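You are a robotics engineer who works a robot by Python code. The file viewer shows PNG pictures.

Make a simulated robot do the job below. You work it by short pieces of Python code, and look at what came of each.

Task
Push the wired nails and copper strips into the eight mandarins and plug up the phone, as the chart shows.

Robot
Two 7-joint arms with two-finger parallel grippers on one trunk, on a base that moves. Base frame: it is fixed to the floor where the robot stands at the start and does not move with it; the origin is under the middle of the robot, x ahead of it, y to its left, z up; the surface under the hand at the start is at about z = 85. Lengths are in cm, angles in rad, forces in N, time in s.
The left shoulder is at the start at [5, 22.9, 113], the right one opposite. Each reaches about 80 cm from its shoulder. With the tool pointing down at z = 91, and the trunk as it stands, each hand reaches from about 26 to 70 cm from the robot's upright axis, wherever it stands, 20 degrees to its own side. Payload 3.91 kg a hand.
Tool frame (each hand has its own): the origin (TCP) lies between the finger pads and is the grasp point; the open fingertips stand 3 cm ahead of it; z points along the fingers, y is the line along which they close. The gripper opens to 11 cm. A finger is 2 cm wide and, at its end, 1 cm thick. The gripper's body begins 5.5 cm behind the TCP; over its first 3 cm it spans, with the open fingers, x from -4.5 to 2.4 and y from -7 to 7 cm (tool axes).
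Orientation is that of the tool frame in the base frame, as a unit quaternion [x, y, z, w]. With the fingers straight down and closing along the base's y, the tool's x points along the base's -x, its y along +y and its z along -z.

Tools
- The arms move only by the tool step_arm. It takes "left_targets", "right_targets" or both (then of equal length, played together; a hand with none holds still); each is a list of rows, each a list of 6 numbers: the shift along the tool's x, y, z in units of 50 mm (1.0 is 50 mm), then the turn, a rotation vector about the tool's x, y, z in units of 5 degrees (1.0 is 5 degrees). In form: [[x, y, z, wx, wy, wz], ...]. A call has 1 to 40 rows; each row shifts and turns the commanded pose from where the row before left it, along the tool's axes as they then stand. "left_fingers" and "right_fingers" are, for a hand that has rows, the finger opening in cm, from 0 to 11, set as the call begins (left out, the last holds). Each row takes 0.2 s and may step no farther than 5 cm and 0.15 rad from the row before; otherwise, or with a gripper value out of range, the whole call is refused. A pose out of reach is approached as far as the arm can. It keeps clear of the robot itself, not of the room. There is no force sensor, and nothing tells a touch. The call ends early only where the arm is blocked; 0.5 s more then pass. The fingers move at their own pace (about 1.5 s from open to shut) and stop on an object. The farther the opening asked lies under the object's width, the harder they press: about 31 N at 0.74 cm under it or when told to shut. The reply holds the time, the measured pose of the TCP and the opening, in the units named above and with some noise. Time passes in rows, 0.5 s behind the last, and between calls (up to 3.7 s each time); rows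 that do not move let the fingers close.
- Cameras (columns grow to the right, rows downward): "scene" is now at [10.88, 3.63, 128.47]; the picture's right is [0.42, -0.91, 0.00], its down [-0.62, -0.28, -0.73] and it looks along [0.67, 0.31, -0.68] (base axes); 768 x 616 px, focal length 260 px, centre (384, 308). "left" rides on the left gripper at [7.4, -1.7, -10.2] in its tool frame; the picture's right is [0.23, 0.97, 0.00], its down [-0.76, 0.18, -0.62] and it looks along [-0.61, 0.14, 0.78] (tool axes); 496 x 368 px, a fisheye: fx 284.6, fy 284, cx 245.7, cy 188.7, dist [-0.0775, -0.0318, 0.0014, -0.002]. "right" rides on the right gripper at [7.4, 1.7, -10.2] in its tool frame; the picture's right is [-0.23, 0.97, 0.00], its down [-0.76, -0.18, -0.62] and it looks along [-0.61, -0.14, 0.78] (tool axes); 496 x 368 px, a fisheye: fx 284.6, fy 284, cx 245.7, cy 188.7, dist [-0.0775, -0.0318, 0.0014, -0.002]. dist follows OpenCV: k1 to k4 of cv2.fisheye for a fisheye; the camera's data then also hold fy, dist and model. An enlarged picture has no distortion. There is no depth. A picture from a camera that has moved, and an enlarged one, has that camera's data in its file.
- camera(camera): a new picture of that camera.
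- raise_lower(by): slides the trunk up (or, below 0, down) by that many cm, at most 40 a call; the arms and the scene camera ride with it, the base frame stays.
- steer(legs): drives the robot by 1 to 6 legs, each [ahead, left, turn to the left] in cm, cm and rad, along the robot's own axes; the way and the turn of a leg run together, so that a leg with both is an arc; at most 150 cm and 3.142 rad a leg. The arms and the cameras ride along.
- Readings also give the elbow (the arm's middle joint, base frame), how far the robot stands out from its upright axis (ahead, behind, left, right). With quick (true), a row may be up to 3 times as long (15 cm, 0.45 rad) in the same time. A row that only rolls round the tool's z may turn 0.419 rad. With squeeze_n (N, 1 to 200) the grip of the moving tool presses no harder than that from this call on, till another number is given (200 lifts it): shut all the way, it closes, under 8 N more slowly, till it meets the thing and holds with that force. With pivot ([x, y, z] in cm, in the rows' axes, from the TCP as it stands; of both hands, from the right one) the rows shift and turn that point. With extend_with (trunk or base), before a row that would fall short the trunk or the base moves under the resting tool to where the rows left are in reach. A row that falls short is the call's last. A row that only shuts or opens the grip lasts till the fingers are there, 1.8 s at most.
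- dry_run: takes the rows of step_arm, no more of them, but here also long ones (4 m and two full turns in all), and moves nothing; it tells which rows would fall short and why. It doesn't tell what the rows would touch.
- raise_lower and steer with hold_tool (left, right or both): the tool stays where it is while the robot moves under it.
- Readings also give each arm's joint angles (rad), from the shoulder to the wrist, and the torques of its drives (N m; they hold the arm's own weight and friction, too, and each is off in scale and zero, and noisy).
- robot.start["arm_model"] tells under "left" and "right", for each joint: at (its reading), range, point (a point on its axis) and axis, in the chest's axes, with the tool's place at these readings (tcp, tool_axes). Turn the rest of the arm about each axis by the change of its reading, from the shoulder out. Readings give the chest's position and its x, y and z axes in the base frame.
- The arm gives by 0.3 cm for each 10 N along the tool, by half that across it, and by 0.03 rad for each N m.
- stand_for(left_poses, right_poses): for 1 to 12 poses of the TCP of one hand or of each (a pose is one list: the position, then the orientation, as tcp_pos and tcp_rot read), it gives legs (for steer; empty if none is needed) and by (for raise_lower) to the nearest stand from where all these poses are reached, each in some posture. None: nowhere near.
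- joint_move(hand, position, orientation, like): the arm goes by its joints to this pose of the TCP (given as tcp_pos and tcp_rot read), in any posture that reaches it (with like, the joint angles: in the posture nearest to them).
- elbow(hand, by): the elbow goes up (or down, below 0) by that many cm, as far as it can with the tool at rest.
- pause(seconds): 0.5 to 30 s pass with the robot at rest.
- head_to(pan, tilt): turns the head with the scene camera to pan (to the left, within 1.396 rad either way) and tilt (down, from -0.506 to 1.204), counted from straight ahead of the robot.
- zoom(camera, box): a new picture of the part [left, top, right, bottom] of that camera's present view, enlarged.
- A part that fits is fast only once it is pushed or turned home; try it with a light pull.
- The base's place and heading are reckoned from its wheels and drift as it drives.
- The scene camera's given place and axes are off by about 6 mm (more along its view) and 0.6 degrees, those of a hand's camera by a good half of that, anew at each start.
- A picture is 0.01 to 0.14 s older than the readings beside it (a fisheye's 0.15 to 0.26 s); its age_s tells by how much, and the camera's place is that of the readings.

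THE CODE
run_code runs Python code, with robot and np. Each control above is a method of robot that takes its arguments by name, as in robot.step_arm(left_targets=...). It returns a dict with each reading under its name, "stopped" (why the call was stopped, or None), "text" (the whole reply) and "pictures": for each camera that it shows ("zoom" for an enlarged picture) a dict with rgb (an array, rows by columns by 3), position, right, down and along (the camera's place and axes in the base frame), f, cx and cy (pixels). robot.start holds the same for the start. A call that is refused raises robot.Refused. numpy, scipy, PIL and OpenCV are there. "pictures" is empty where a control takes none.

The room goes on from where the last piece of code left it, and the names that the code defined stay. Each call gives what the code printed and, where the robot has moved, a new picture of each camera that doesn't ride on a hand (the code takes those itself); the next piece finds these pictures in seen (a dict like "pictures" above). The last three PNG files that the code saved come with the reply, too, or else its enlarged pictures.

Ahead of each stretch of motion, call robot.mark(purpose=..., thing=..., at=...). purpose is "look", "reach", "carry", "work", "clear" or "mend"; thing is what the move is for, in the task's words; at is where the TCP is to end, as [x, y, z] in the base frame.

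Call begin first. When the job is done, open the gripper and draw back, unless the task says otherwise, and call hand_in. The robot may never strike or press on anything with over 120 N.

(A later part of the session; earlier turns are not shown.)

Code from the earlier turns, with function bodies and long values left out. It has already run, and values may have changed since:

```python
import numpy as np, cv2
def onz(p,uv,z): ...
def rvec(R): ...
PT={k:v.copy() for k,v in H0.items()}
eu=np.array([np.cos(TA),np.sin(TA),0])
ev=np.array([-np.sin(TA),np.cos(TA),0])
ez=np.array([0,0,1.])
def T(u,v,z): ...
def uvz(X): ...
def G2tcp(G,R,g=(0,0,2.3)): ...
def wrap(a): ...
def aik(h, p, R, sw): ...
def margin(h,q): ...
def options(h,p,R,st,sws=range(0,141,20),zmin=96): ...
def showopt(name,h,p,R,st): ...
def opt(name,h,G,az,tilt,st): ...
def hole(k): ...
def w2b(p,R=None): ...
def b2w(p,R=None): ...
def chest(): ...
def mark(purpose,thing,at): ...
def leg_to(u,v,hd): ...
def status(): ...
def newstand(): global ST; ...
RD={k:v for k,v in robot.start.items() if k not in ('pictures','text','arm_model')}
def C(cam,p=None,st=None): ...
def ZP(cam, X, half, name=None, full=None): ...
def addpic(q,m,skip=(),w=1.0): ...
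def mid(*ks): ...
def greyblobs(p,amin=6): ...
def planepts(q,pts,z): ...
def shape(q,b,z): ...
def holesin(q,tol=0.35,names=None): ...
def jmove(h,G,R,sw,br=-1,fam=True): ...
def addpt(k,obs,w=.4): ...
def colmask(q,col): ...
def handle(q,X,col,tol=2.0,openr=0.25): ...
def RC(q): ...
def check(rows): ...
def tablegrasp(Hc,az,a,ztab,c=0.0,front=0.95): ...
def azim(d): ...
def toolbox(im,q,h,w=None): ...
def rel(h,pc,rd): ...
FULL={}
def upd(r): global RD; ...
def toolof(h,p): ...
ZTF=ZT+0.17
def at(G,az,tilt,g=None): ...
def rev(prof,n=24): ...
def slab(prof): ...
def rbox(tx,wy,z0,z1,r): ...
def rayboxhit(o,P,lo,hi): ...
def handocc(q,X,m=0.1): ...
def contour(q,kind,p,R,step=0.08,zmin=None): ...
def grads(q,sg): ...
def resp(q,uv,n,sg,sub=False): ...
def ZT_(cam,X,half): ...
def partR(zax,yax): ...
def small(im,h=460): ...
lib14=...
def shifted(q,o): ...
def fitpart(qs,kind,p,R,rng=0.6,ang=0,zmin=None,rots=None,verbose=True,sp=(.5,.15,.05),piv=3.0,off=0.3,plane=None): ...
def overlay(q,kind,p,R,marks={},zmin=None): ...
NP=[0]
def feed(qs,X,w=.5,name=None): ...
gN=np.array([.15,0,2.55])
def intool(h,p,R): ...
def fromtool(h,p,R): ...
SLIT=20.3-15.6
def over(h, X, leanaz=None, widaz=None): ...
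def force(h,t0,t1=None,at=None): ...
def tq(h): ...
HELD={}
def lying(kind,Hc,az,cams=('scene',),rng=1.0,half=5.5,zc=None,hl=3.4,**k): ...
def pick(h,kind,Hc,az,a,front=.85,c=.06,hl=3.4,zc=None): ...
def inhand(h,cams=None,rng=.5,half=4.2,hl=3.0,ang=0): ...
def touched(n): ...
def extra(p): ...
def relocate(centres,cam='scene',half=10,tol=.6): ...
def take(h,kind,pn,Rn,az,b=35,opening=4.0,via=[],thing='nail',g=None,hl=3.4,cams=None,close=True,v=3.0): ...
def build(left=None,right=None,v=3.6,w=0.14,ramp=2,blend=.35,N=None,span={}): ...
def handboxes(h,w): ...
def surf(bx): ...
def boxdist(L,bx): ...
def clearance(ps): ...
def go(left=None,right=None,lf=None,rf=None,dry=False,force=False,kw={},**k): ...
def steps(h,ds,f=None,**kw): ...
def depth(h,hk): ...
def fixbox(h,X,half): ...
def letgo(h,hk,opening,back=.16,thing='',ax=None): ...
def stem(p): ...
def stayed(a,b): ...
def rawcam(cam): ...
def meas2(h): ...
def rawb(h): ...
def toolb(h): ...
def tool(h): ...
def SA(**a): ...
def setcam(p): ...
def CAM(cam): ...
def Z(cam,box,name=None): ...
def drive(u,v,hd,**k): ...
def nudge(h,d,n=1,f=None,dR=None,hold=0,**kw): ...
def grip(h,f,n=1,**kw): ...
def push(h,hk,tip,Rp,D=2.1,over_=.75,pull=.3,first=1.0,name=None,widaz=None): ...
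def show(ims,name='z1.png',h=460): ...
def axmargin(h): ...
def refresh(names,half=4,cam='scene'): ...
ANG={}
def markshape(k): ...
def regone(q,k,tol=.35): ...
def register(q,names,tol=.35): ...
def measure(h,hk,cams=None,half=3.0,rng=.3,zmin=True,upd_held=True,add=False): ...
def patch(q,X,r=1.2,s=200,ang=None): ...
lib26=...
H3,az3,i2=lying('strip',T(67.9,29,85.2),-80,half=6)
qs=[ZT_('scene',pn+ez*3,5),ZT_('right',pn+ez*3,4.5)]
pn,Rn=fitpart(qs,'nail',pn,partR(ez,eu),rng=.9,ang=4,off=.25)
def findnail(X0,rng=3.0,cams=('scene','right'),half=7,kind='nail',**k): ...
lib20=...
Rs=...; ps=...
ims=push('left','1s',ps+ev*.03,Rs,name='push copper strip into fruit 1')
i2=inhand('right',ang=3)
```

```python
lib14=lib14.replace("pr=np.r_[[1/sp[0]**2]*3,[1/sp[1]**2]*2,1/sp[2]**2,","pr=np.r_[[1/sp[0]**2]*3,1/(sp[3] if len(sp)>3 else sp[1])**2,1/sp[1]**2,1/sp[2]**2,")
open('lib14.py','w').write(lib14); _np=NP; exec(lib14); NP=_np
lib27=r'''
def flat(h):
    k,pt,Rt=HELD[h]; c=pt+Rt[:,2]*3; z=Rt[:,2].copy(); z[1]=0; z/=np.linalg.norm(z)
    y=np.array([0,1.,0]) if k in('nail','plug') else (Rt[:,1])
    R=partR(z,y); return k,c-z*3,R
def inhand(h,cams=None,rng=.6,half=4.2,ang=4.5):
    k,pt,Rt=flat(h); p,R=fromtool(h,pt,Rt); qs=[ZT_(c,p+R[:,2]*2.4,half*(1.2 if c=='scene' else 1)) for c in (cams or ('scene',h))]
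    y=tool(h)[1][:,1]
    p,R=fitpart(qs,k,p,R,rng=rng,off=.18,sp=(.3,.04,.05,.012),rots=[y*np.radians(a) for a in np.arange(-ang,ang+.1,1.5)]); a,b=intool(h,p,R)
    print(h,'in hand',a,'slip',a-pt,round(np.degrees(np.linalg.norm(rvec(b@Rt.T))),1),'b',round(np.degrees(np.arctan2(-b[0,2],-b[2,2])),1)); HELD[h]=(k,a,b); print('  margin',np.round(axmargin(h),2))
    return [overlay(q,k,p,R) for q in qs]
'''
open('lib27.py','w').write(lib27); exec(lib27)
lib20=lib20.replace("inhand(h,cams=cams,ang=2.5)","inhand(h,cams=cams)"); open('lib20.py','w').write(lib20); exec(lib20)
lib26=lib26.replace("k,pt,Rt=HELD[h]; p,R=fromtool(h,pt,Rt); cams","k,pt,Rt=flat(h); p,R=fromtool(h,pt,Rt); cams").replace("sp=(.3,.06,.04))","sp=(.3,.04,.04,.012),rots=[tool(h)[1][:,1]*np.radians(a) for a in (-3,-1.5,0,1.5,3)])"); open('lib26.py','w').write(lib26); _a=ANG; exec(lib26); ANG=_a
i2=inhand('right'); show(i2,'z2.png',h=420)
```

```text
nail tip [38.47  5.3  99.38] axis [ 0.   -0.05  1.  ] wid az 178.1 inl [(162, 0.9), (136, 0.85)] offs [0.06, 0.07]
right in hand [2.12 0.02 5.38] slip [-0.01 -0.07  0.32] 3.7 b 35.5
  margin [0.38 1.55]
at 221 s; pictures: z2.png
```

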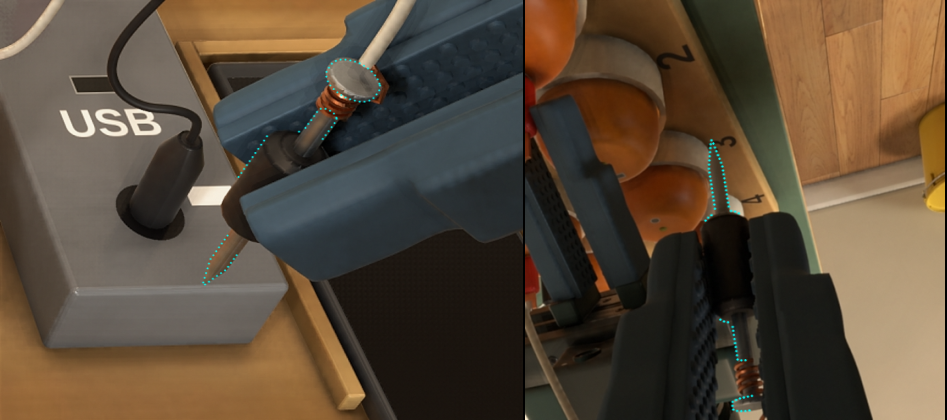

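```python
P,R=letgo('left','1s',2.6,back=.22,thing='copper strip in fruit 1')
tr_=over('right',PT['2n']+ez*.7,leanaz=-170)
wl=[(P-R[:,2]*5,R),at(T(45,28.5,100),95,-38,gN)]
wr=[over('right',T(41,16.5,98),leanaz=-108),over('right',T(44,17.5,95),leanaz=-155),(tr_[0]+ez*1,tr_[1]),tr_]
mark('carry','nail into fruit 2',tr_[0])
r=go(left=wl,right=wr,v=2.8,ramp=2,span={'left':(0,.5),'right':(.12,1)})
if r is not None: pn,Rn,i1=measure('right','2n',cams=('scene','right','left'),half=3.3); show(i1,h=440)
```

```text
asked [ 0.    0.   -0.22] got [ 0.04 -0.05 -0.02] w 1.21
left grip 2.57
clear: hands 7.0 @ 17 {'left': (np.float64(0.6), '1s', 0), 'right': (np.float64(3.2), '1s', 17)} of 18
left 18 rows; err [-0.05 -0.02  0.05] 0.15 deg w 2.57 q [ 2.05  0.97 -1.98  2.2   2.06 -0.79 -0.46] elb [ 30.  68. 122.]
right 18 rows; err [-0.03 -0.05 -0.04] 0.21 deg w 1.05 q [ 1.78  0.49 -1.77  2.39  1.02 -1.48  1.79] elb [ 41. -15. 119.]
nail tip [45.54 15.68 92.08] axis [0.01 0.   1.  ] wid az 100.0 inl [(155, 0.48), (109, 0.58)] offs [0.01, 0.01]
right 2n tip-hole [-0.05 -0.12  0.77] tilt [0.4 0.1] slip [-0.05 -0.08 -0.1 ] 0.4 [('scene', {'none': 0.0}, None), ('right', {'2n': 0.84}, [0.03, -0.04]), ('left', {'2n': 0.92}, [0.11, 0.19])]
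at 226 s; pictures: scene, z1.png
```

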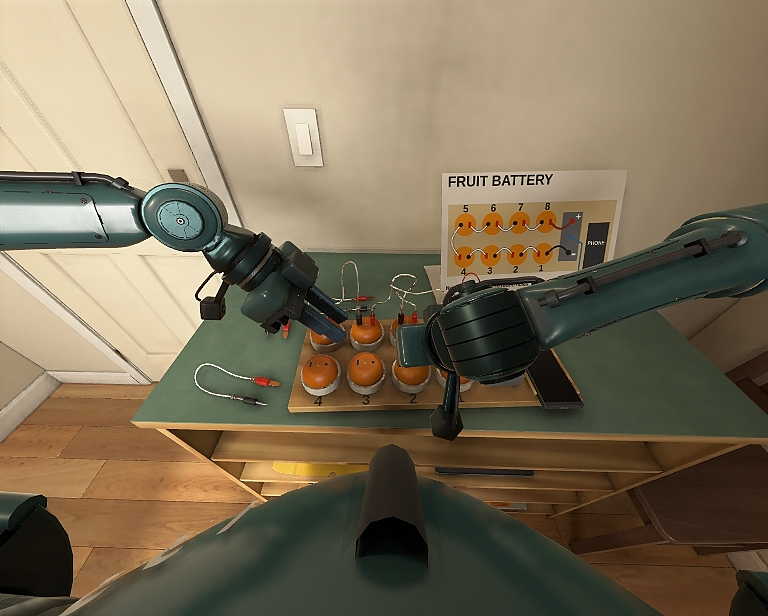

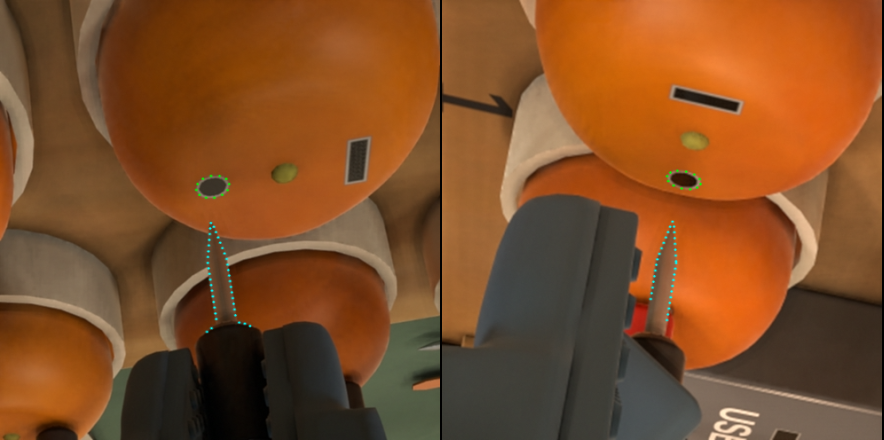

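```python
ims=push('right','2n',pn,Rn,name='push nail into fruit 2'); show(ims[:2]+[ZP('left',PT['2n']+ez,3)],h=360)
H1,az1,i1=lying('strip',T(43.6,44.8,85.2),-97,half=6); print(uvz(H1),az1); show(i1,'z2.png',h=300)
```

```text
right 2n by arm [-0.01 -0.01 -1.03] F [ 0.86 -0.06  0.12] turned [0. 0. 0.]
  asked [ 0.    0.   -1.85] got [-0.07  0.   -0.91] w 1.05
   right 2n by arm [-0.01  0.01 -1.96] F [  0.37   1.35 -19.32]
  asked [0.   0.   1.05] got [0.06 0.04 0.16] w 1.05
   right 2n by arm [-0.03  0.03 -1.82] F [-0.84 -0.95  3.07]
fruit shift against the hand 0.004 cm
strip tip [43.2  41.06 85.26] axis [ 0.17  0.99 -0.01] wid az -9.6 inl [(241, 0.97)] offs [0.01]
[43.77 44.41 85.22] -99.56529423058022
at 229 s; pictures: scene, z1.png, z2.png
```

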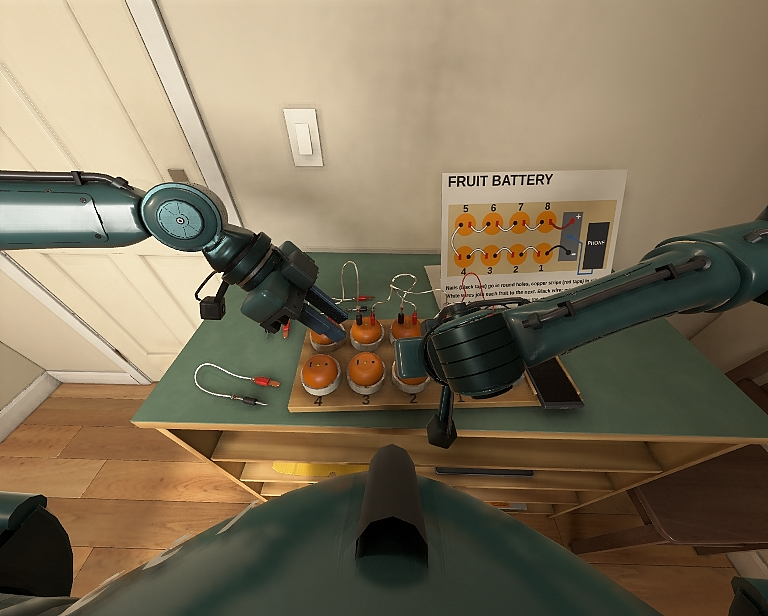

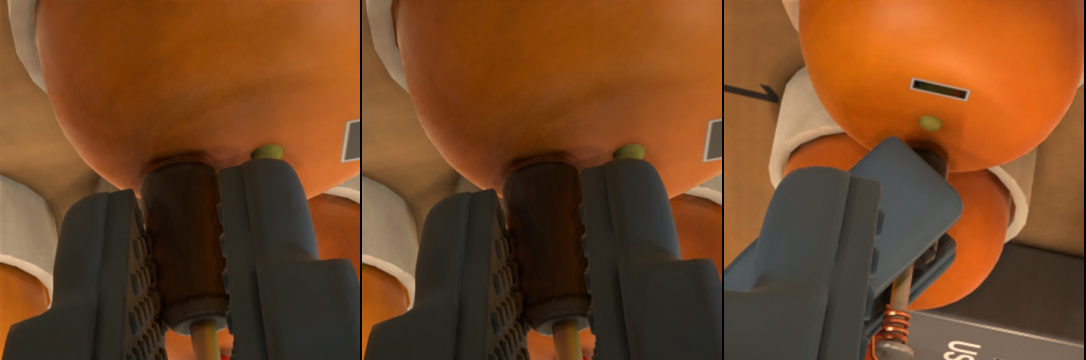

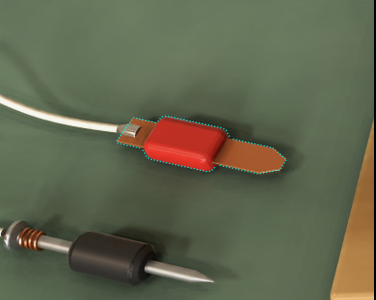

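```python
P,R=letgo('right','2n',2.4,back=.15,thing='nail in fruit 2')
chk=ZP('left',PT['2n']+ez*.6,2)
pg,Rg=tablegrasp(H3,az3,47,ZTF,c=.14,front=.75)
wl=[at(T(44.5,39,103),130,-22),at(T(56,44,102),205,5),at(T(66.5,34,94),265,38),(pg+ez*2.3,Rg)]
wr=[(P-R[:,2]*3.5+ez*.7,R),at(T(43,19.5,101),-150,-35,gN),at(T(41.5,23,102.5),-120,-35,gN)]
mark('reach','copper strip of the white wire behind the board',pg)
r=go(left=wl,right=wr,lf=2.8,v=3.6,span={'right':(.1,.7)})
if r is not None:
    H3,az3,ims=lying('strip',H3,az3,cams=('scene','left'),rng=.6); print(uvz(H3),az3); show([chk]+ims)
```

```text
asked [ 0.    0.   -0.15] got [ 0.07 -0.09 -0.03] w 1.05
right grip 2.46
clear: hands 6.6 @ 0 {'left': (np.float64(2.4), 'table', 27), 'right': (np.float64(0.5), 'fruit', 0)} of 28
left 28 rows; err [-0.07  0.04 -0.02] 0.11 deg w 2.78 q [ 1.5   0.57 -1.81  1.13  2.45 -0.86  1.88] elb [ 40.  59. 111.]
right 28 rows; err [ 0.06  0.03 -0.05] 0.07 deg w 2.46 q [ 1.83  0.57 -1.55  2.32  1.42 -1.09  0.81] elb [ 39. -18. 121.]
strip tip [68.42 25.44 85.34] axis [-0.17  0.99  0.01] wid az 9.9 inl [(211, 0.88), (256, 0.93)] offs [0.06, 0.06]
[67.83 28.79 85.37] -80.08965449200136
at 237 s; pictures: scene, z1.png
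```

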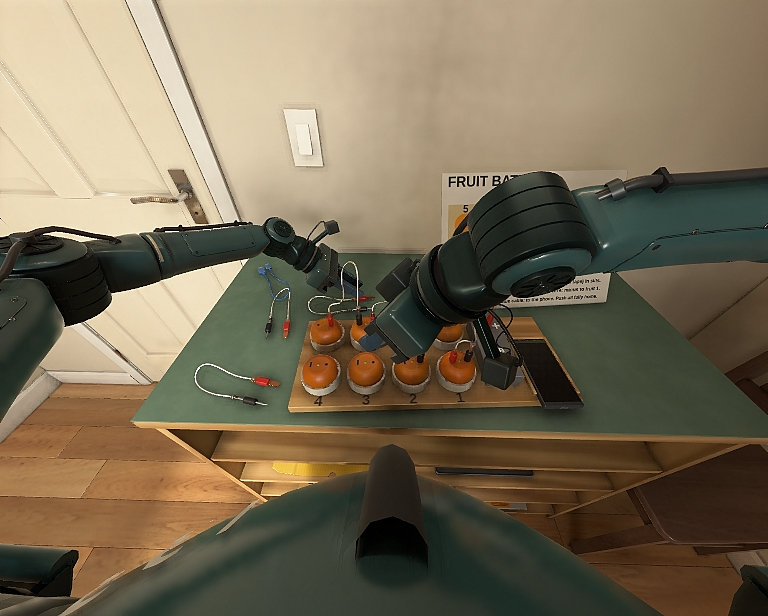

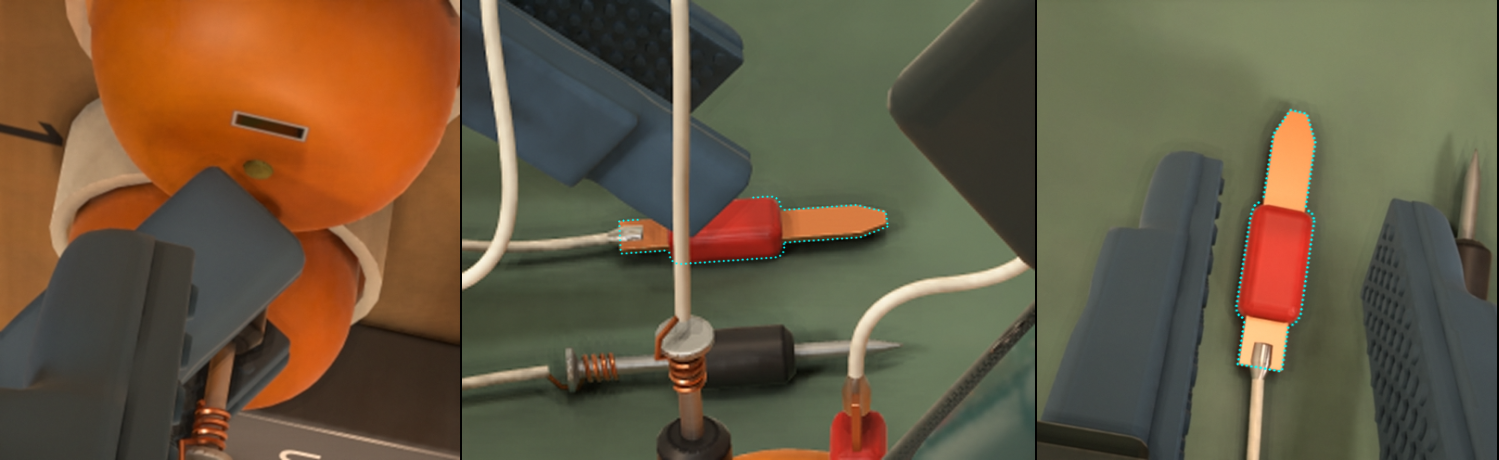

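```python
ims=pick('left','strip',H3,az3,47,opening=2.8,front=.75)
P,R=tool('left')
if 1.05<RD['left_grip_width']<1.3:
    wl=[(P+ez*6+ev*.7,R),at(T(67.5,33,104),-95,30),at(T(64,41,116),-140,5),at(T(53,45,121),165,-22),at(T(45,41,121),115,-38),at(T(43.5,32,119.5),95,-43)]
    mark('carry','white wire for fruits 2 and 3',wl[-1][0])
    r=go(left=wl,v=3.0,ramp=4)
    if r is not None: ims+=inhand('left')
show(ims,h=360)
```

```text
clear: hands 21.2 @ 0 {'left': (np.float64(0.1), 'table', 4), 'right': (np.float64(8.1), '2n', 0)} of 5
left 5 rows; err [ 0.1   0.01 -0.02] 0.15 deg w 2.78 q [ 1.45  0.55 -1.8   1.1   2.44 -0.84  1.85] elb [ 40.  58. 110.]
F [ 0.68 -0.89 -0.89]
left grip 1.2
corner over table 0.09 margin [0.43 1.8 ]
clear: hands 11.5 @ 33 {'left': (np.float64(0.4), 'table', 0), 'right': (np.float64(8.1), '2n', 0)} of 34
left 34 rows; err [-0.    0.04  0.05] 0.13 deg w 1.2 q [ 2.15  1.06 -1.49  1.96  2.41 -1.3  -0.43] elb [ 27.  70. 123.]
strip tip [ 43.54  32.02 116.15] axis [ 0.01 -0.01  1.  ] wid az -175.0 inl [(231, 0.92), (120, 0.93)] offs [0.01, 0.01]
left in hand [2.11 0.05 5.6 ] slip [ 0.09  0.05 -0.05] 0.8 b 43.9
  margin [0.44 1.83]
at 247 s; pictures: scene, z1.png
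```

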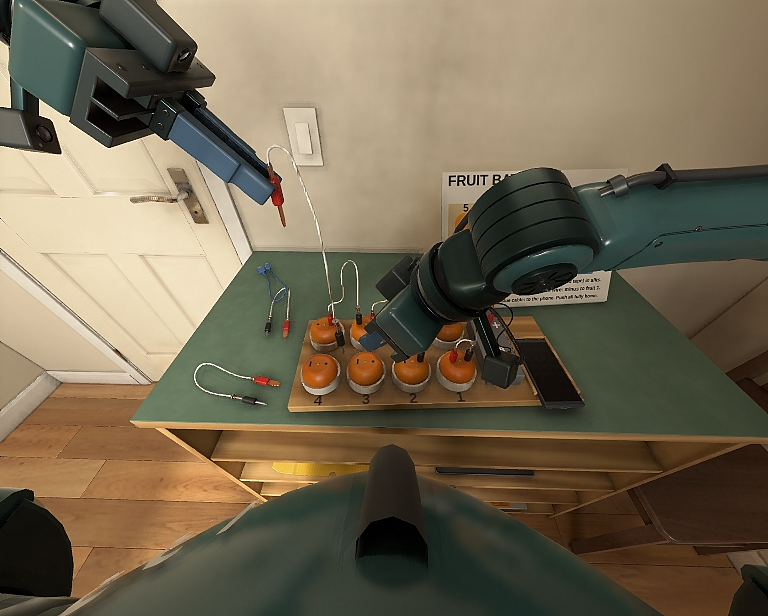

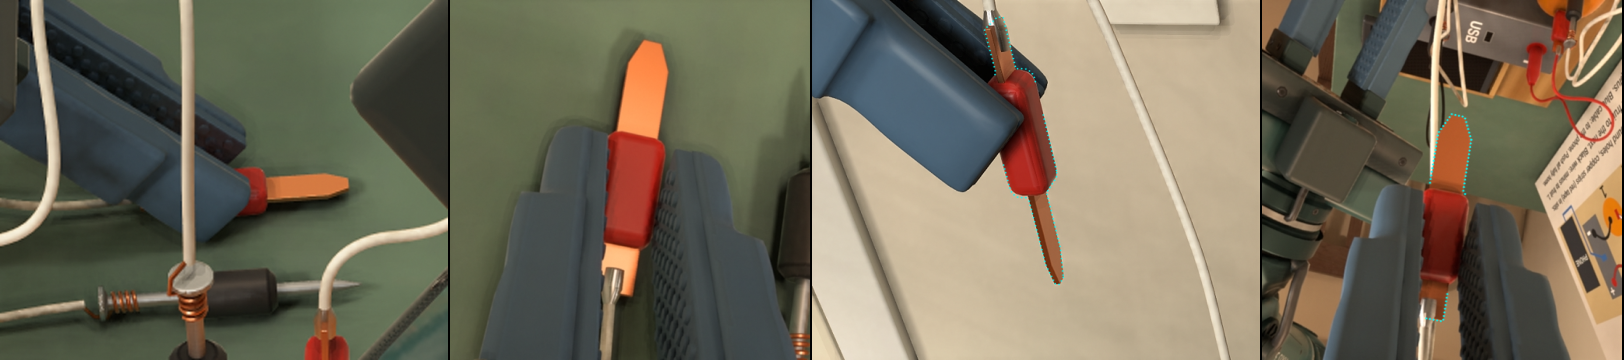

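```python
FULL.clear(); X0=onz(C(CAM('scene')),(339,339),99.8); print(uvz(X0))
pn,Rn,qs=findnail(X0-ez*3.4,rng=2.2,cams=('scene','right'))
i0=[overlay(q,'nail',pn,Rn) for q in qs]; show(i0,h=360)
```

```text
[42.63 28.25 99.8 ]
nail tip [43.85 29.35 96.38] axis [0.03 0.04 1.  ] wid az 0.2 inl [(248, 0.93), (140, 0.97)] offs [0.05, 0.05]
at 249 s; pictures: z1.png
```

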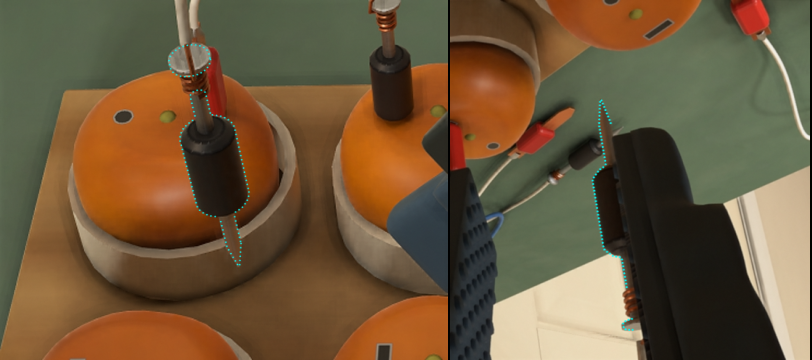

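```python
lib20=lib20.replace("if np.linalg.norm(d)<.15: grip(h,0)\n    else: nudge(h,d*.85,f=0,hold=5)","if np.linalg.norm(d)<.45: grip(h,0)\n    else: nudge(h,d*.6,f=0,hold=5)"); open('lib20.py','w').write(lib20); exec(lib20)
ims=take('right','nail',pn,Rn,-115,thing='nail of the white wire for fruit 3'); show(ims,h=340)
if 'right' in HELD:
    tr_=over('right',T(38.5,12.5,99.5),leanaz=-92); wr=[over('right',T(40,21,100),leanaz=-103),tr_]
    tl_=over('left',PT['2s']+ez*.8,widaz=SLIT); wl=[(tl_[0]+ez*14+ev*4-eu*1,tl_[1]),(tl_[0]+ez*2,tl_[1]),tl_]
    mark('carry','copper strip into fruit 2',tl_[0])
    r=go(left=wl,right=wr,v=2.8,ramp=3,span={'right':(0,.7)})
    if r is not None:
        ps,Rs,i1=measure('left','2s'); i2=inhand('right'); show(i1+i2,'z2.png',h=420)
```

```text
clear: hands 7.7 @ 4 {'left': (np.float64(24.1), '5s', 0), 'right': (np.float64(7.6), 'fruit', 2)} of 5
right 5 rows; err [-0.02 -0.01  0.06] 0.11 deg w 4.03 q [ 1.77  0.35 -1.59  2.09  1.4  -1.04  0.7 ] elb [ 42. -11. 119.]
nail tip [44.18 29.68 96.4 ] axis [0.04 0.05 1.  ] wid az -1.2 inl [0, (286, 0.91)] offs [0.0, 0.0]
off [-0.39 -0.18  0.31]
  asked [ 0.13  0.27 -0.03] got [ 0.11  0.29 -0.01] w 1.04
nail tip [43.89 29.46 96.27] axis [0.04 0.06 1.  ] wid az 154.7 inl [0, (166, 0.9)] offs [0.0, 0.0]
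right in hand [ 2.39 -0.01  5.33] slip [ 0.34 -0.01 -0.07] 1.0 b 37.7
  margin [0.49 1.72]
clear: hands 6.0 @ 3 {'left': (np.float64(1.8), '2n', 14), 'right': (np.float64(7.9), '2n', 6)} of 15
left 15 rows; err [ 0.04  0.02 -0.  ] 0.16 deg w 1.2 q [ 1.81  0.71 -1.91  2.13  1.77 -0.56 -0.19] elb [ 37.  62. 119.]
right 15 rows; err [ 0.01 -0.01 -0.08] 0.11 deg w 1.04 q [ 1.69  1.08 -1.41  2.39  1.94 -1.06 -0.23] elb [ 29. -29. 115.]
strip tip [45.23 18.4  92.15] axis [-0.   -0.01  1.  ] wid az -175.3 inl [(87, 0.69), (134, 0.77)] offs [0.02, 0.02]
left 2s tip-hole [-0.13  0.01  0.83] tilt [-0.3 -0.3] slip [-0.03 -0.17 -0.02] 0.3 [('scene', {'2s': 0.73}, [-0.04, -0.06]), ('left', {'2s': 0.92}, [0.15, 0.0])]
nail tip [38.47 12.57 99.38] axis [-0.01 -0.04  1.  ] wid az 177.6 inl [(111, 0.85), (154, 0.88)] offs [0.08, 0.07]
right in hand [2.35 0.04 5.41] slip [-0.04  0.08  0.08] 2.1 b 35.6
  margin [0.55 1.71]
at 255 s; pictures: scene, z1.png, z2.png
```

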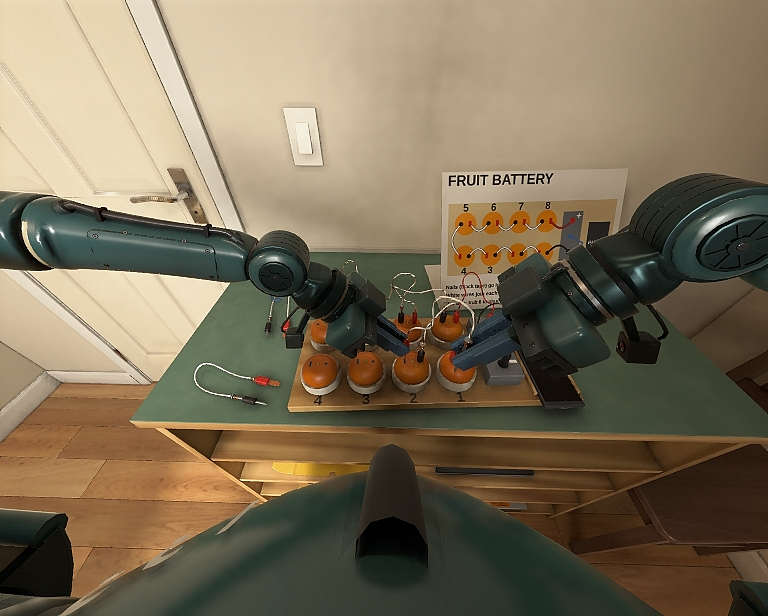

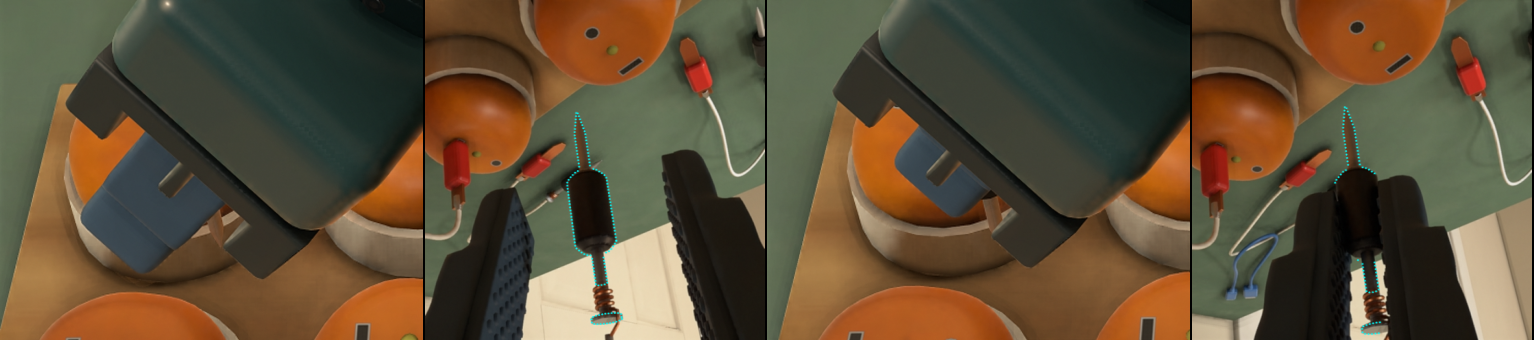

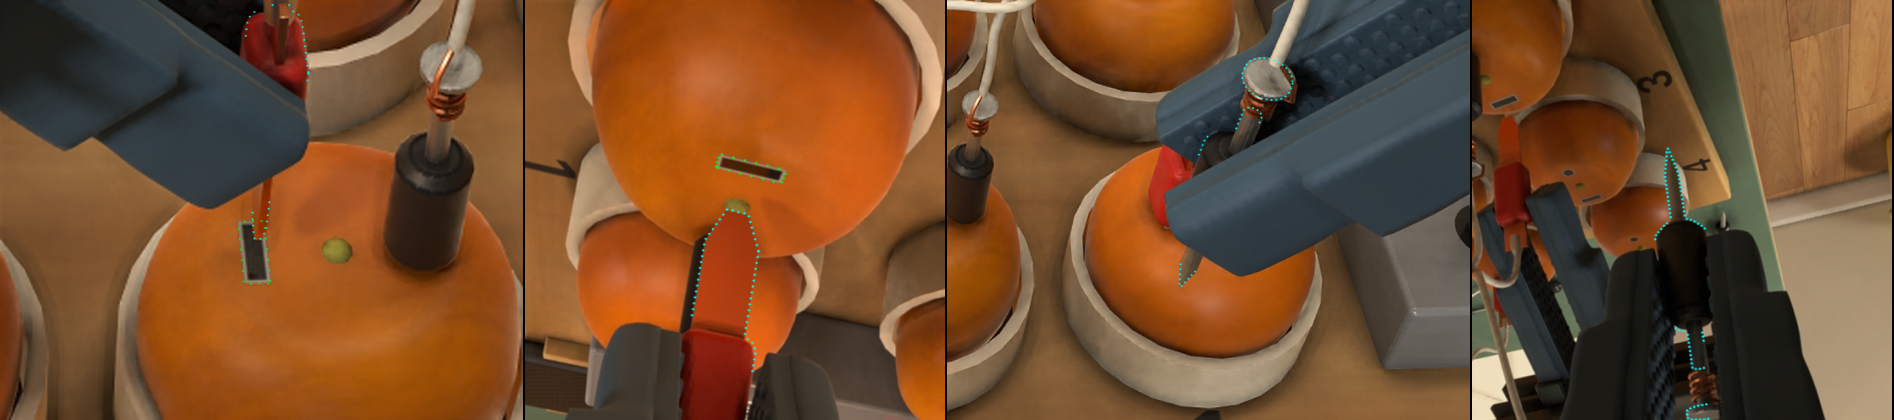

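```python
lib20=lib20.replace("if np.linalg.norm(d)<.45: grip(h,0)","if np.linalg.norm(d)<.45 or len(contour(qs[0],kind,pn,Rn,.05)[0])<40: grip(h,0)"); open('lib20.py','w').write(lib20); exec(lib20)
ims=push('left','2s',ps,Rs,pull=.35,name='push copper strip into fruit 2'); show(ims,h=340)
```

```text
left 2s by arm [-0.   -0.01 -0.98] F [-0.08 -1.97 -0.8 ] turned [0. 0. 0.]
  asked [ 0.    0.   -1.85] got [-0.    0.01 -1.2 ] w 1.2
   left 2s by arm [ 0.02 -0.08 -2.13] F [  0.72  -5.75 -15.97]
  asked [0.  0.  1.1] got [ 0.05 -0.15  0.46] w 1.2
   left 2s by arm [ 0.04 -0.15 -1.7 ] F [-0.62 -1.25  0.82]
no stem
at 259 s; pictures: scene, z1.png
```

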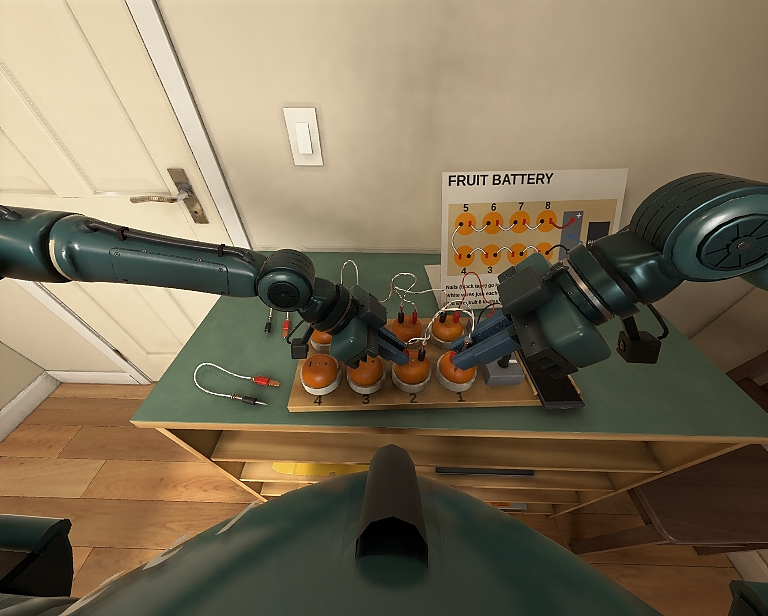

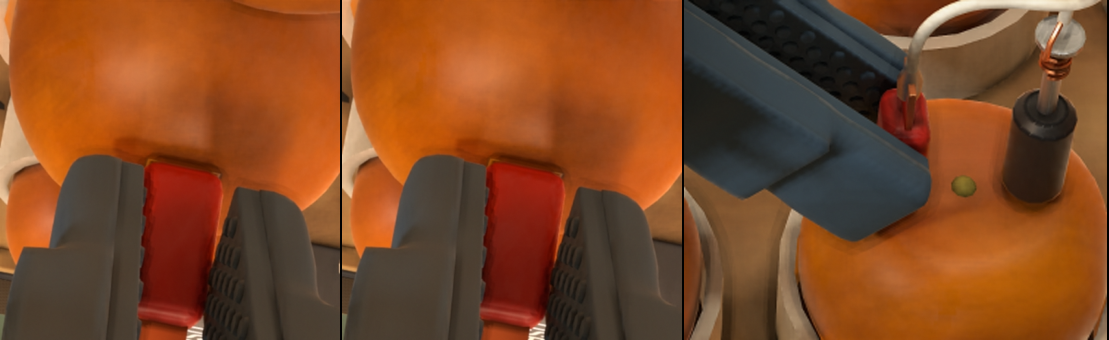

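```python
P,R=letgo('left','2s',2.6,back=.33,thing='copper strip in fruit 2')
tr_=over('right',PT['3n']+ez*.7,leanaz=-168)
wl=[(P-R[:,2]*5,R),at(T(44.5,36.5,100),95,-38,gN)]
wr=[over('right',T(40.5,23,98),leanaz=-115),over('right',T(43.5,25,95),leanaz=-158),(tr_[0]+ez*1,tr_[1]),tr_]
mark('carry','nail into fruit 3',tr_[0])
r=go(left=wl,right=wr,v=2.8,ramp=2,span={'left':(0,.5),'right':(.12,1)})
if r is not None: pn,Rn,i1=measure('right','3n',cams=('scene','right','left'),half=3.3); show(i1,h=400)
```

```text
asked [ 0.    0.   -0.33] got [-0.12  0.04 -0.38] w 1.2
left grip 2.58
clear: hands 7.1 @ 17 {'left': (np.float64(0.6), '2s', 0), 'right': (np.float64(3.0), '2s', 17)} of 18
left 18 rows; err [-0.14 -0.03 -0.05] 0.3 deg w 2.58 q [ 1.91  1.26 -1.81  2.2   2.09 -1.02 -0.66] elb [ 23.  72. 116.]
right 18 rows; err [-0.05  0.04 -0.04] 0.21 deg w 1.04 q [ 1.78  0.19 -1.72  2.2   1.07 -1.52  1.86] elb [ 43.  -6. 119.]
nail tip [44.81 23.85 92.21] axis [-0.  0.  1.] wid az 101.7 inl [(146, 0.61), (55, 0.65)] offs [0.0, 0.0]
right 3n tip-hole [-0.18  0.03  0.9 ] tilt [-0.1  0. ] slip [-0.03  0.01 -0.28] 0.1 [('scene', {'none': 0.0}, None), ('right', {'3n': 0.85}, [-0.07, -0.1]), ('left', {'3n': 0.93}, [0.08, 0.16])]
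at 264 s; pictures: scene, z1.png
```

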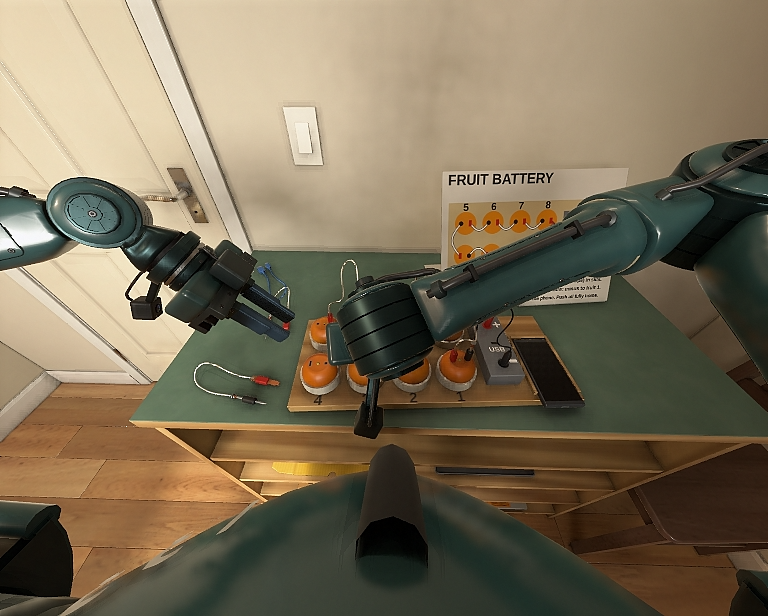

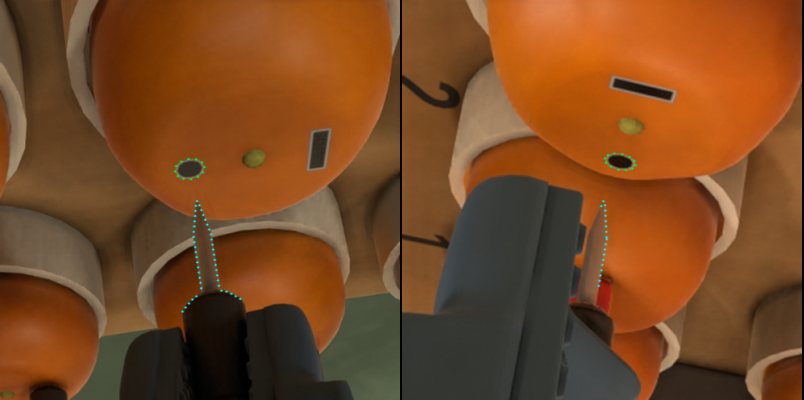

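```python
print(pn,Rn)
ims=push('right','3n',pn,Rn,name='push nail into fruit 3'); show(ims)
```

```text
[36.75 35.02 92.21] [[ 0.89 -0.46 -0.  ]
 [ 0.46  0.89 -0.  ]
 [ 0.   -0.    1.  ]]
   right 3n by arm [-0.   -0.   -0.99] F [-0.35 -0.4   0.58] turned [0. 0. 0.]
  asked [ 0.    0.   -1.85] got [ 0.05 -0.07 -0.92] w 1.05
   right 3n by arm [ 0.11 -0.06 -1.88] F [  0.3    1.9  -20.42]
  asked [0.   0.   1.05] got [-0.05  0.16  0.11] w 1.04
   right 3n by arm [-0.01  0.07 -1.78] F [-1.05 -1.41  2.76]
fruit shift against the hand 0.008 cm
at 267 s; pictures: scene, z1.png
```

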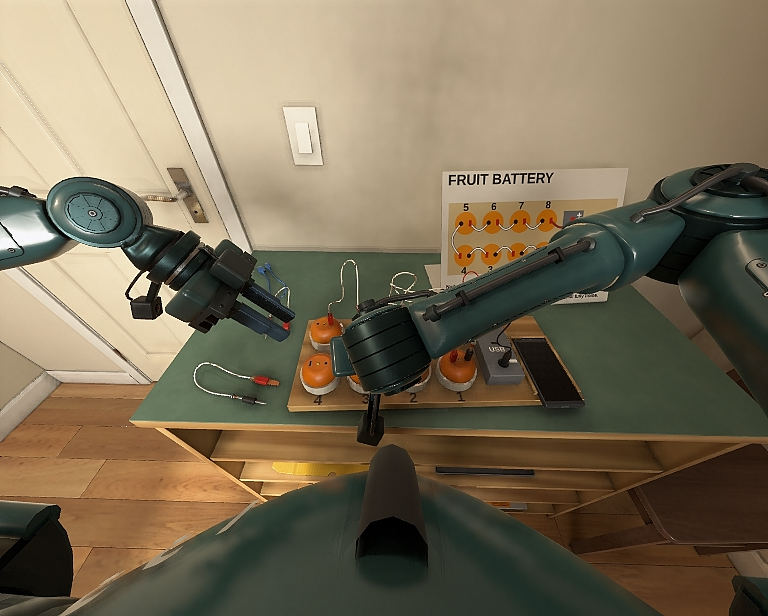

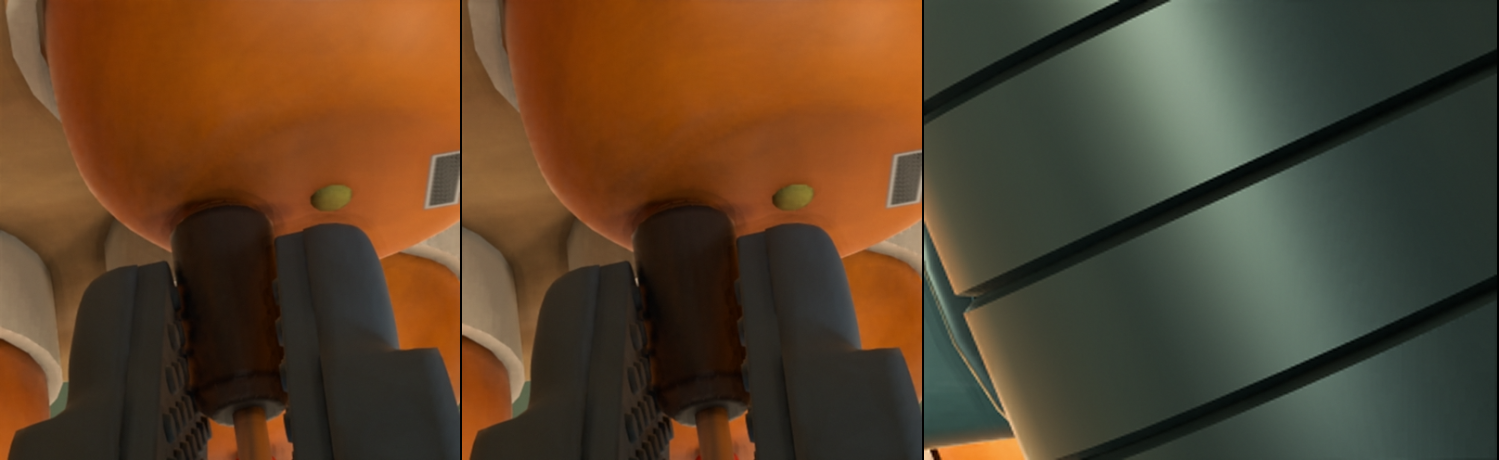

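```python
import glob,os
fs=sorted(glob.glob('lib*.py'),key=os.path.getmtime)
import re
fs=sorted(glob.glob('lib*.py'),key=os.path.getmtime); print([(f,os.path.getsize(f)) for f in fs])
def src(name):
    out=None
    for f in fs:
        s=open(f).read()
        for m in re.finditer(r'^def '+name+r'\(.*?(?=^\S|\Z)',s,re.S|re.M): out=m.group(0)
    return out
for n in ['go','letgo','push','take','pick','at','over']:
    print(src(n))
```

```text
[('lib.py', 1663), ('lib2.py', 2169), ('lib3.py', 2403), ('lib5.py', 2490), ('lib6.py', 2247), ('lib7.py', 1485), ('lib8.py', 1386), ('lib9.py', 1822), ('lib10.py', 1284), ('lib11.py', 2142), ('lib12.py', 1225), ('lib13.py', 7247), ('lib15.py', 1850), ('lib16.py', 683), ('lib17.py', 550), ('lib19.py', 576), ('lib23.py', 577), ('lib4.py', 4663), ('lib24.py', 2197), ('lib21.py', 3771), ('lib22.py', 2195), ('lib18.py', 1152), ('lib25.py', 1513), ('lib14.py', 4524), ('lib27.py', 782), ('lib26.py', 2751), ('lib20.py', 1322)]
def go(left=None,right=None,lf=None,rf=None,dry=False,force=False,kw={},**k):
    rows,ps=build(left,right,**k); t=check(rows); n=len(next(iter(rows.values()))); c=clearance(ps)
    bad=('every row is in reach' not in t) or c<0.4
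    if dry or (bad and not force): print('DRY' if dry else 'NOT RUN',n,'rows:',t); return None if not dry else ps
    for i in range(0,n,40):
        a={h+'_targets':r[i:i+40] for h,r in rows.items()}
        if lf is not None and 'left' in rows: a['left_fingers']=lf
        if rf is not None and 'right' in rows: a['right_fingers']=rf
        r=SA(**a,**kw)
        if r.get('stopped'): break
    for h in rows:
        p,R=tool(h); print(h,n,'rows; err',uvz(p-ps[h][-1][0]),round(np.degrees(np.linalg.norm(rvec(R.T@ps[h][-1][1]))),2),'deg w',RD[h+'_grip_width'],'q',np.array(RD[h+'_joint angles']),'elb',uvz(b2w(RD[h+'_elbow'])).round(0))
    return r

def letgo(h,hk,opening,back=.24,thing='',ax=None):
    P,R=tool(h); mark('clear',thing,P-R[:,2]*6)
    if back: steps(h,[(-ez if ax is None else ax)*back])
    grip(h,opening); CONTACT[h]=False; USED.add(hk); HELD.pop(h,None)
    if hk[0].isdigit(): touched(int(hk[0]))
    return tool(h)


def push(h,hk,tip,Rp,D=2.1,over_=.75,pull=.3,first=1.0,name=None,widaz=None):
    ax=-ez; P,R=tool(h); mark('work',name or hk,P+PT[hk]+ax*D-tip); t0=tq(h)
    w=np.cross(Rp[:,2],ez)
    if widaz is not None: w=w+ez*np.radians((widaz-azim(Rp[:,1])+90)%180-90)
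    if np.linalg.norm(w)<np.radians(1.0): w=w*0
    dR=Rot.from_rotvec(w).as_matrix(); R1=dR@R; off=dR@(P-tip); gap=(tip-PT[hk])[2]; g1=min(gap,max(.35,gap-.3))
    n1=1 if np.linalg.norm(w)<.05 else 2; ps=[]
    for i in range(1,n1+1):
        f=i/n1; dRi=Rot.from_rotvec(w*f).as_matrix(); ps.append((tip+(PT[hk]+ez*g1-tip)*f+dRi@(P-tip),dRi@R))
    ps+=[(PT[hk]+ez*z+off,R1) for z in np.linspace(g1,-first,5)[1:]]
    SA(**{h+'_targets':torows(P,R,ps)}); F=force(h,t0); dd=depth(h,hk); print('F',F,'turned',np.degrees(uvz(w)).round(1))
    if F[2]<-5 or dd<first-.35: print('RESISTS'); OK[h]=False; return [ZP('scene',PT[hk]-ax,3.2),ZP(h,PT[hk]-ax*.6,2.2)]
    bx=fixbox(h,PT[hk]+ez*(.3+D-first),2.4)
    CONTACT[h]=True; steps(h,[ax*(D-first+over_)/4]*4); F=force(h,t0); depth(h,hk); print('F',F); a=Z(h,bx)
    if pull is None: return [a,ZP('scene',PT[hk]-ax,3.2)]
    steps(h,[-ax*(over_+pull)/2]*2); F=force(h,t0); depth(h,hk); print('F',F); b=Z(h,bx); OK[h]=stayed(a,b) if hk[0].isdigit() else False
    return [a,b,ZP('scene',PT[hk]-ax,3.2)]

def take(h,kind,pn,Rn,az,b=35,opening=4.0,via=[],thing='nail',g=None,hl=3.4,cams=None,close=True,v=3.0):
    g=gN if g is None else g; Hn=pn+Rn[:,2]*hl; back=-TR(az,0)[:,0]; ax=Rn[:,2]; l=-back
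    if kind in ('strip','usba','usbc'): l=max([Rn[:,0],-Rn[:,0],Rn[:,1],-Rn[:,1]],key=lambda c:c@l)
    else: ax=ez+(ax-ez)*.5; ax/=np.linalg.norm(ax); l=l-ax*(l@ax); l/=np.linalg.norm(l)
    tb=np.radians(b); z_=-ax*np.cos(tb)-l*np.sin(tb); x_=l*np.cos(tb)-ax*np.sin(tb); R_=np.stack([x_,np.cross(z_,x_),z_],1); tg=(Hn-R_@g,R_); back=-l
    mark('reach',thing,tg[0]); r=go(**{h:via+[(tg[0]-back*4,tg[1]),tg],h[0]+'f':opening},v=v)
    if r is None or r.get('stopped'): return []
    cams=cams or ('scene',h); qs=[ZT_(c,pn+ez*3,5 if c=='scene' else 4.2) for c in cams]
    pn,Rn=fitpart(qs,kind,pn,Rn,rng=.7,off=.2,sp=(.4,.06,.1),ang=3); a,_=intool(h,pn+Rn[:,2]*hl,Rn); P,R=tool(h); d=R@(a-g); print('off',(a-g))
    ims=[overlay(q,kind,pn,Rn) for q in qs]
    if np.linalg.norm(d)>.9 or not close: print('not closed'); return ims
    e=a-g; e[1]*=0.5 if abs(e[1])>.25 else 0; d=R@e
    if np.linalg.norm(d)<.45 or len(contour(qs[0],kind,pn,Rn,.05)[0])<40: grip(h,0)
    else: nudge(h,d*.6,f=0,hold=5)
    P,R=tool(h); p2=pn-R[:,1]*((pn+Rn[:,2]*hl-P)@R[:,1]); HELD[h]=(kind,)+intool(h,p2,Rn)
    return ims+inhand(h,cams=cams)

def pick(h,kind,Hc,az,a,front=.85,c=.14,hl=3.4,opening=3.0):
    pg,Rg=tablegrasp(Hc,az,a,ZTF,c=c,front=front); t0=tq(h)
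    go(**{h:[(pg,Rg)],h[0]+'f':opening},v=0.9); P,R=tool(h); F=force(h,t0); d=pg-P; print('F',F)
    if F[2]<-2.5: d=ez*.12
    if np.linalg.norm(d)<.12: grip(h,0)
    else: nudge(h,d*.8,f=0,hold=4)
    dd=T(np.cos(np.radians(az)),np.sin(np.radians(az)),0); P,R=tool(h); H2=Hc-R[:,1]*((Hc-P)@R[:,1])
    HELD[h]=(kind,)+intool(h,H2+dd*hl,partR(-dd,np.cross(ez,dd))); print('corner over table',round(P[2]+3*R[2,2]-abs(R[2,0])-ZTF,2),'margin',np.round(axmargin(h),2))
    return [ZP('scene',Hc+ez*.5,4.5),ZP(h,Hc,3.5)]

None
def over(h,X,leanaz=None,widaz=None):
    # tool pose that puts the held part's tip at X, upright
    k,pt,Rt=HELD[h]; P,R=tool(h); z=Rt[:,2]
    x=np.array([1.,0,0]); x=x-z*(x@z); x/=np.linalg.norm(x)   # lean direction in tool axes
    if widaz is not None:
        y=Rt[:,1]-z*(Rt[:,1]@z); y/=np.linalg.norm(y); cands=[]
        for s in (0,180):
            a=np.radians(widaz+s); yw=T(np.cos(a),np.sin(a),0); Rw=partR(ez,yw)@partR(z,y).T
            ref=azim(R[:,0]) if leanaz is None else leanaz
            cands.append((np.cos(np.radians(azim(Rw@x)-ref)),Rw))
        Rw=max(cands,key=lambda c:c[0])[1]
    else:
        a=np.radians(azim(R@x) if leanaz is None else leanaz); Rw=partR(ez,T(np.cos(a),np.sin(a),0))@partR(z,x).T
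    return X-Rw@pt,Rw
at 267 s; pictures: none, as the robot has not moved
```

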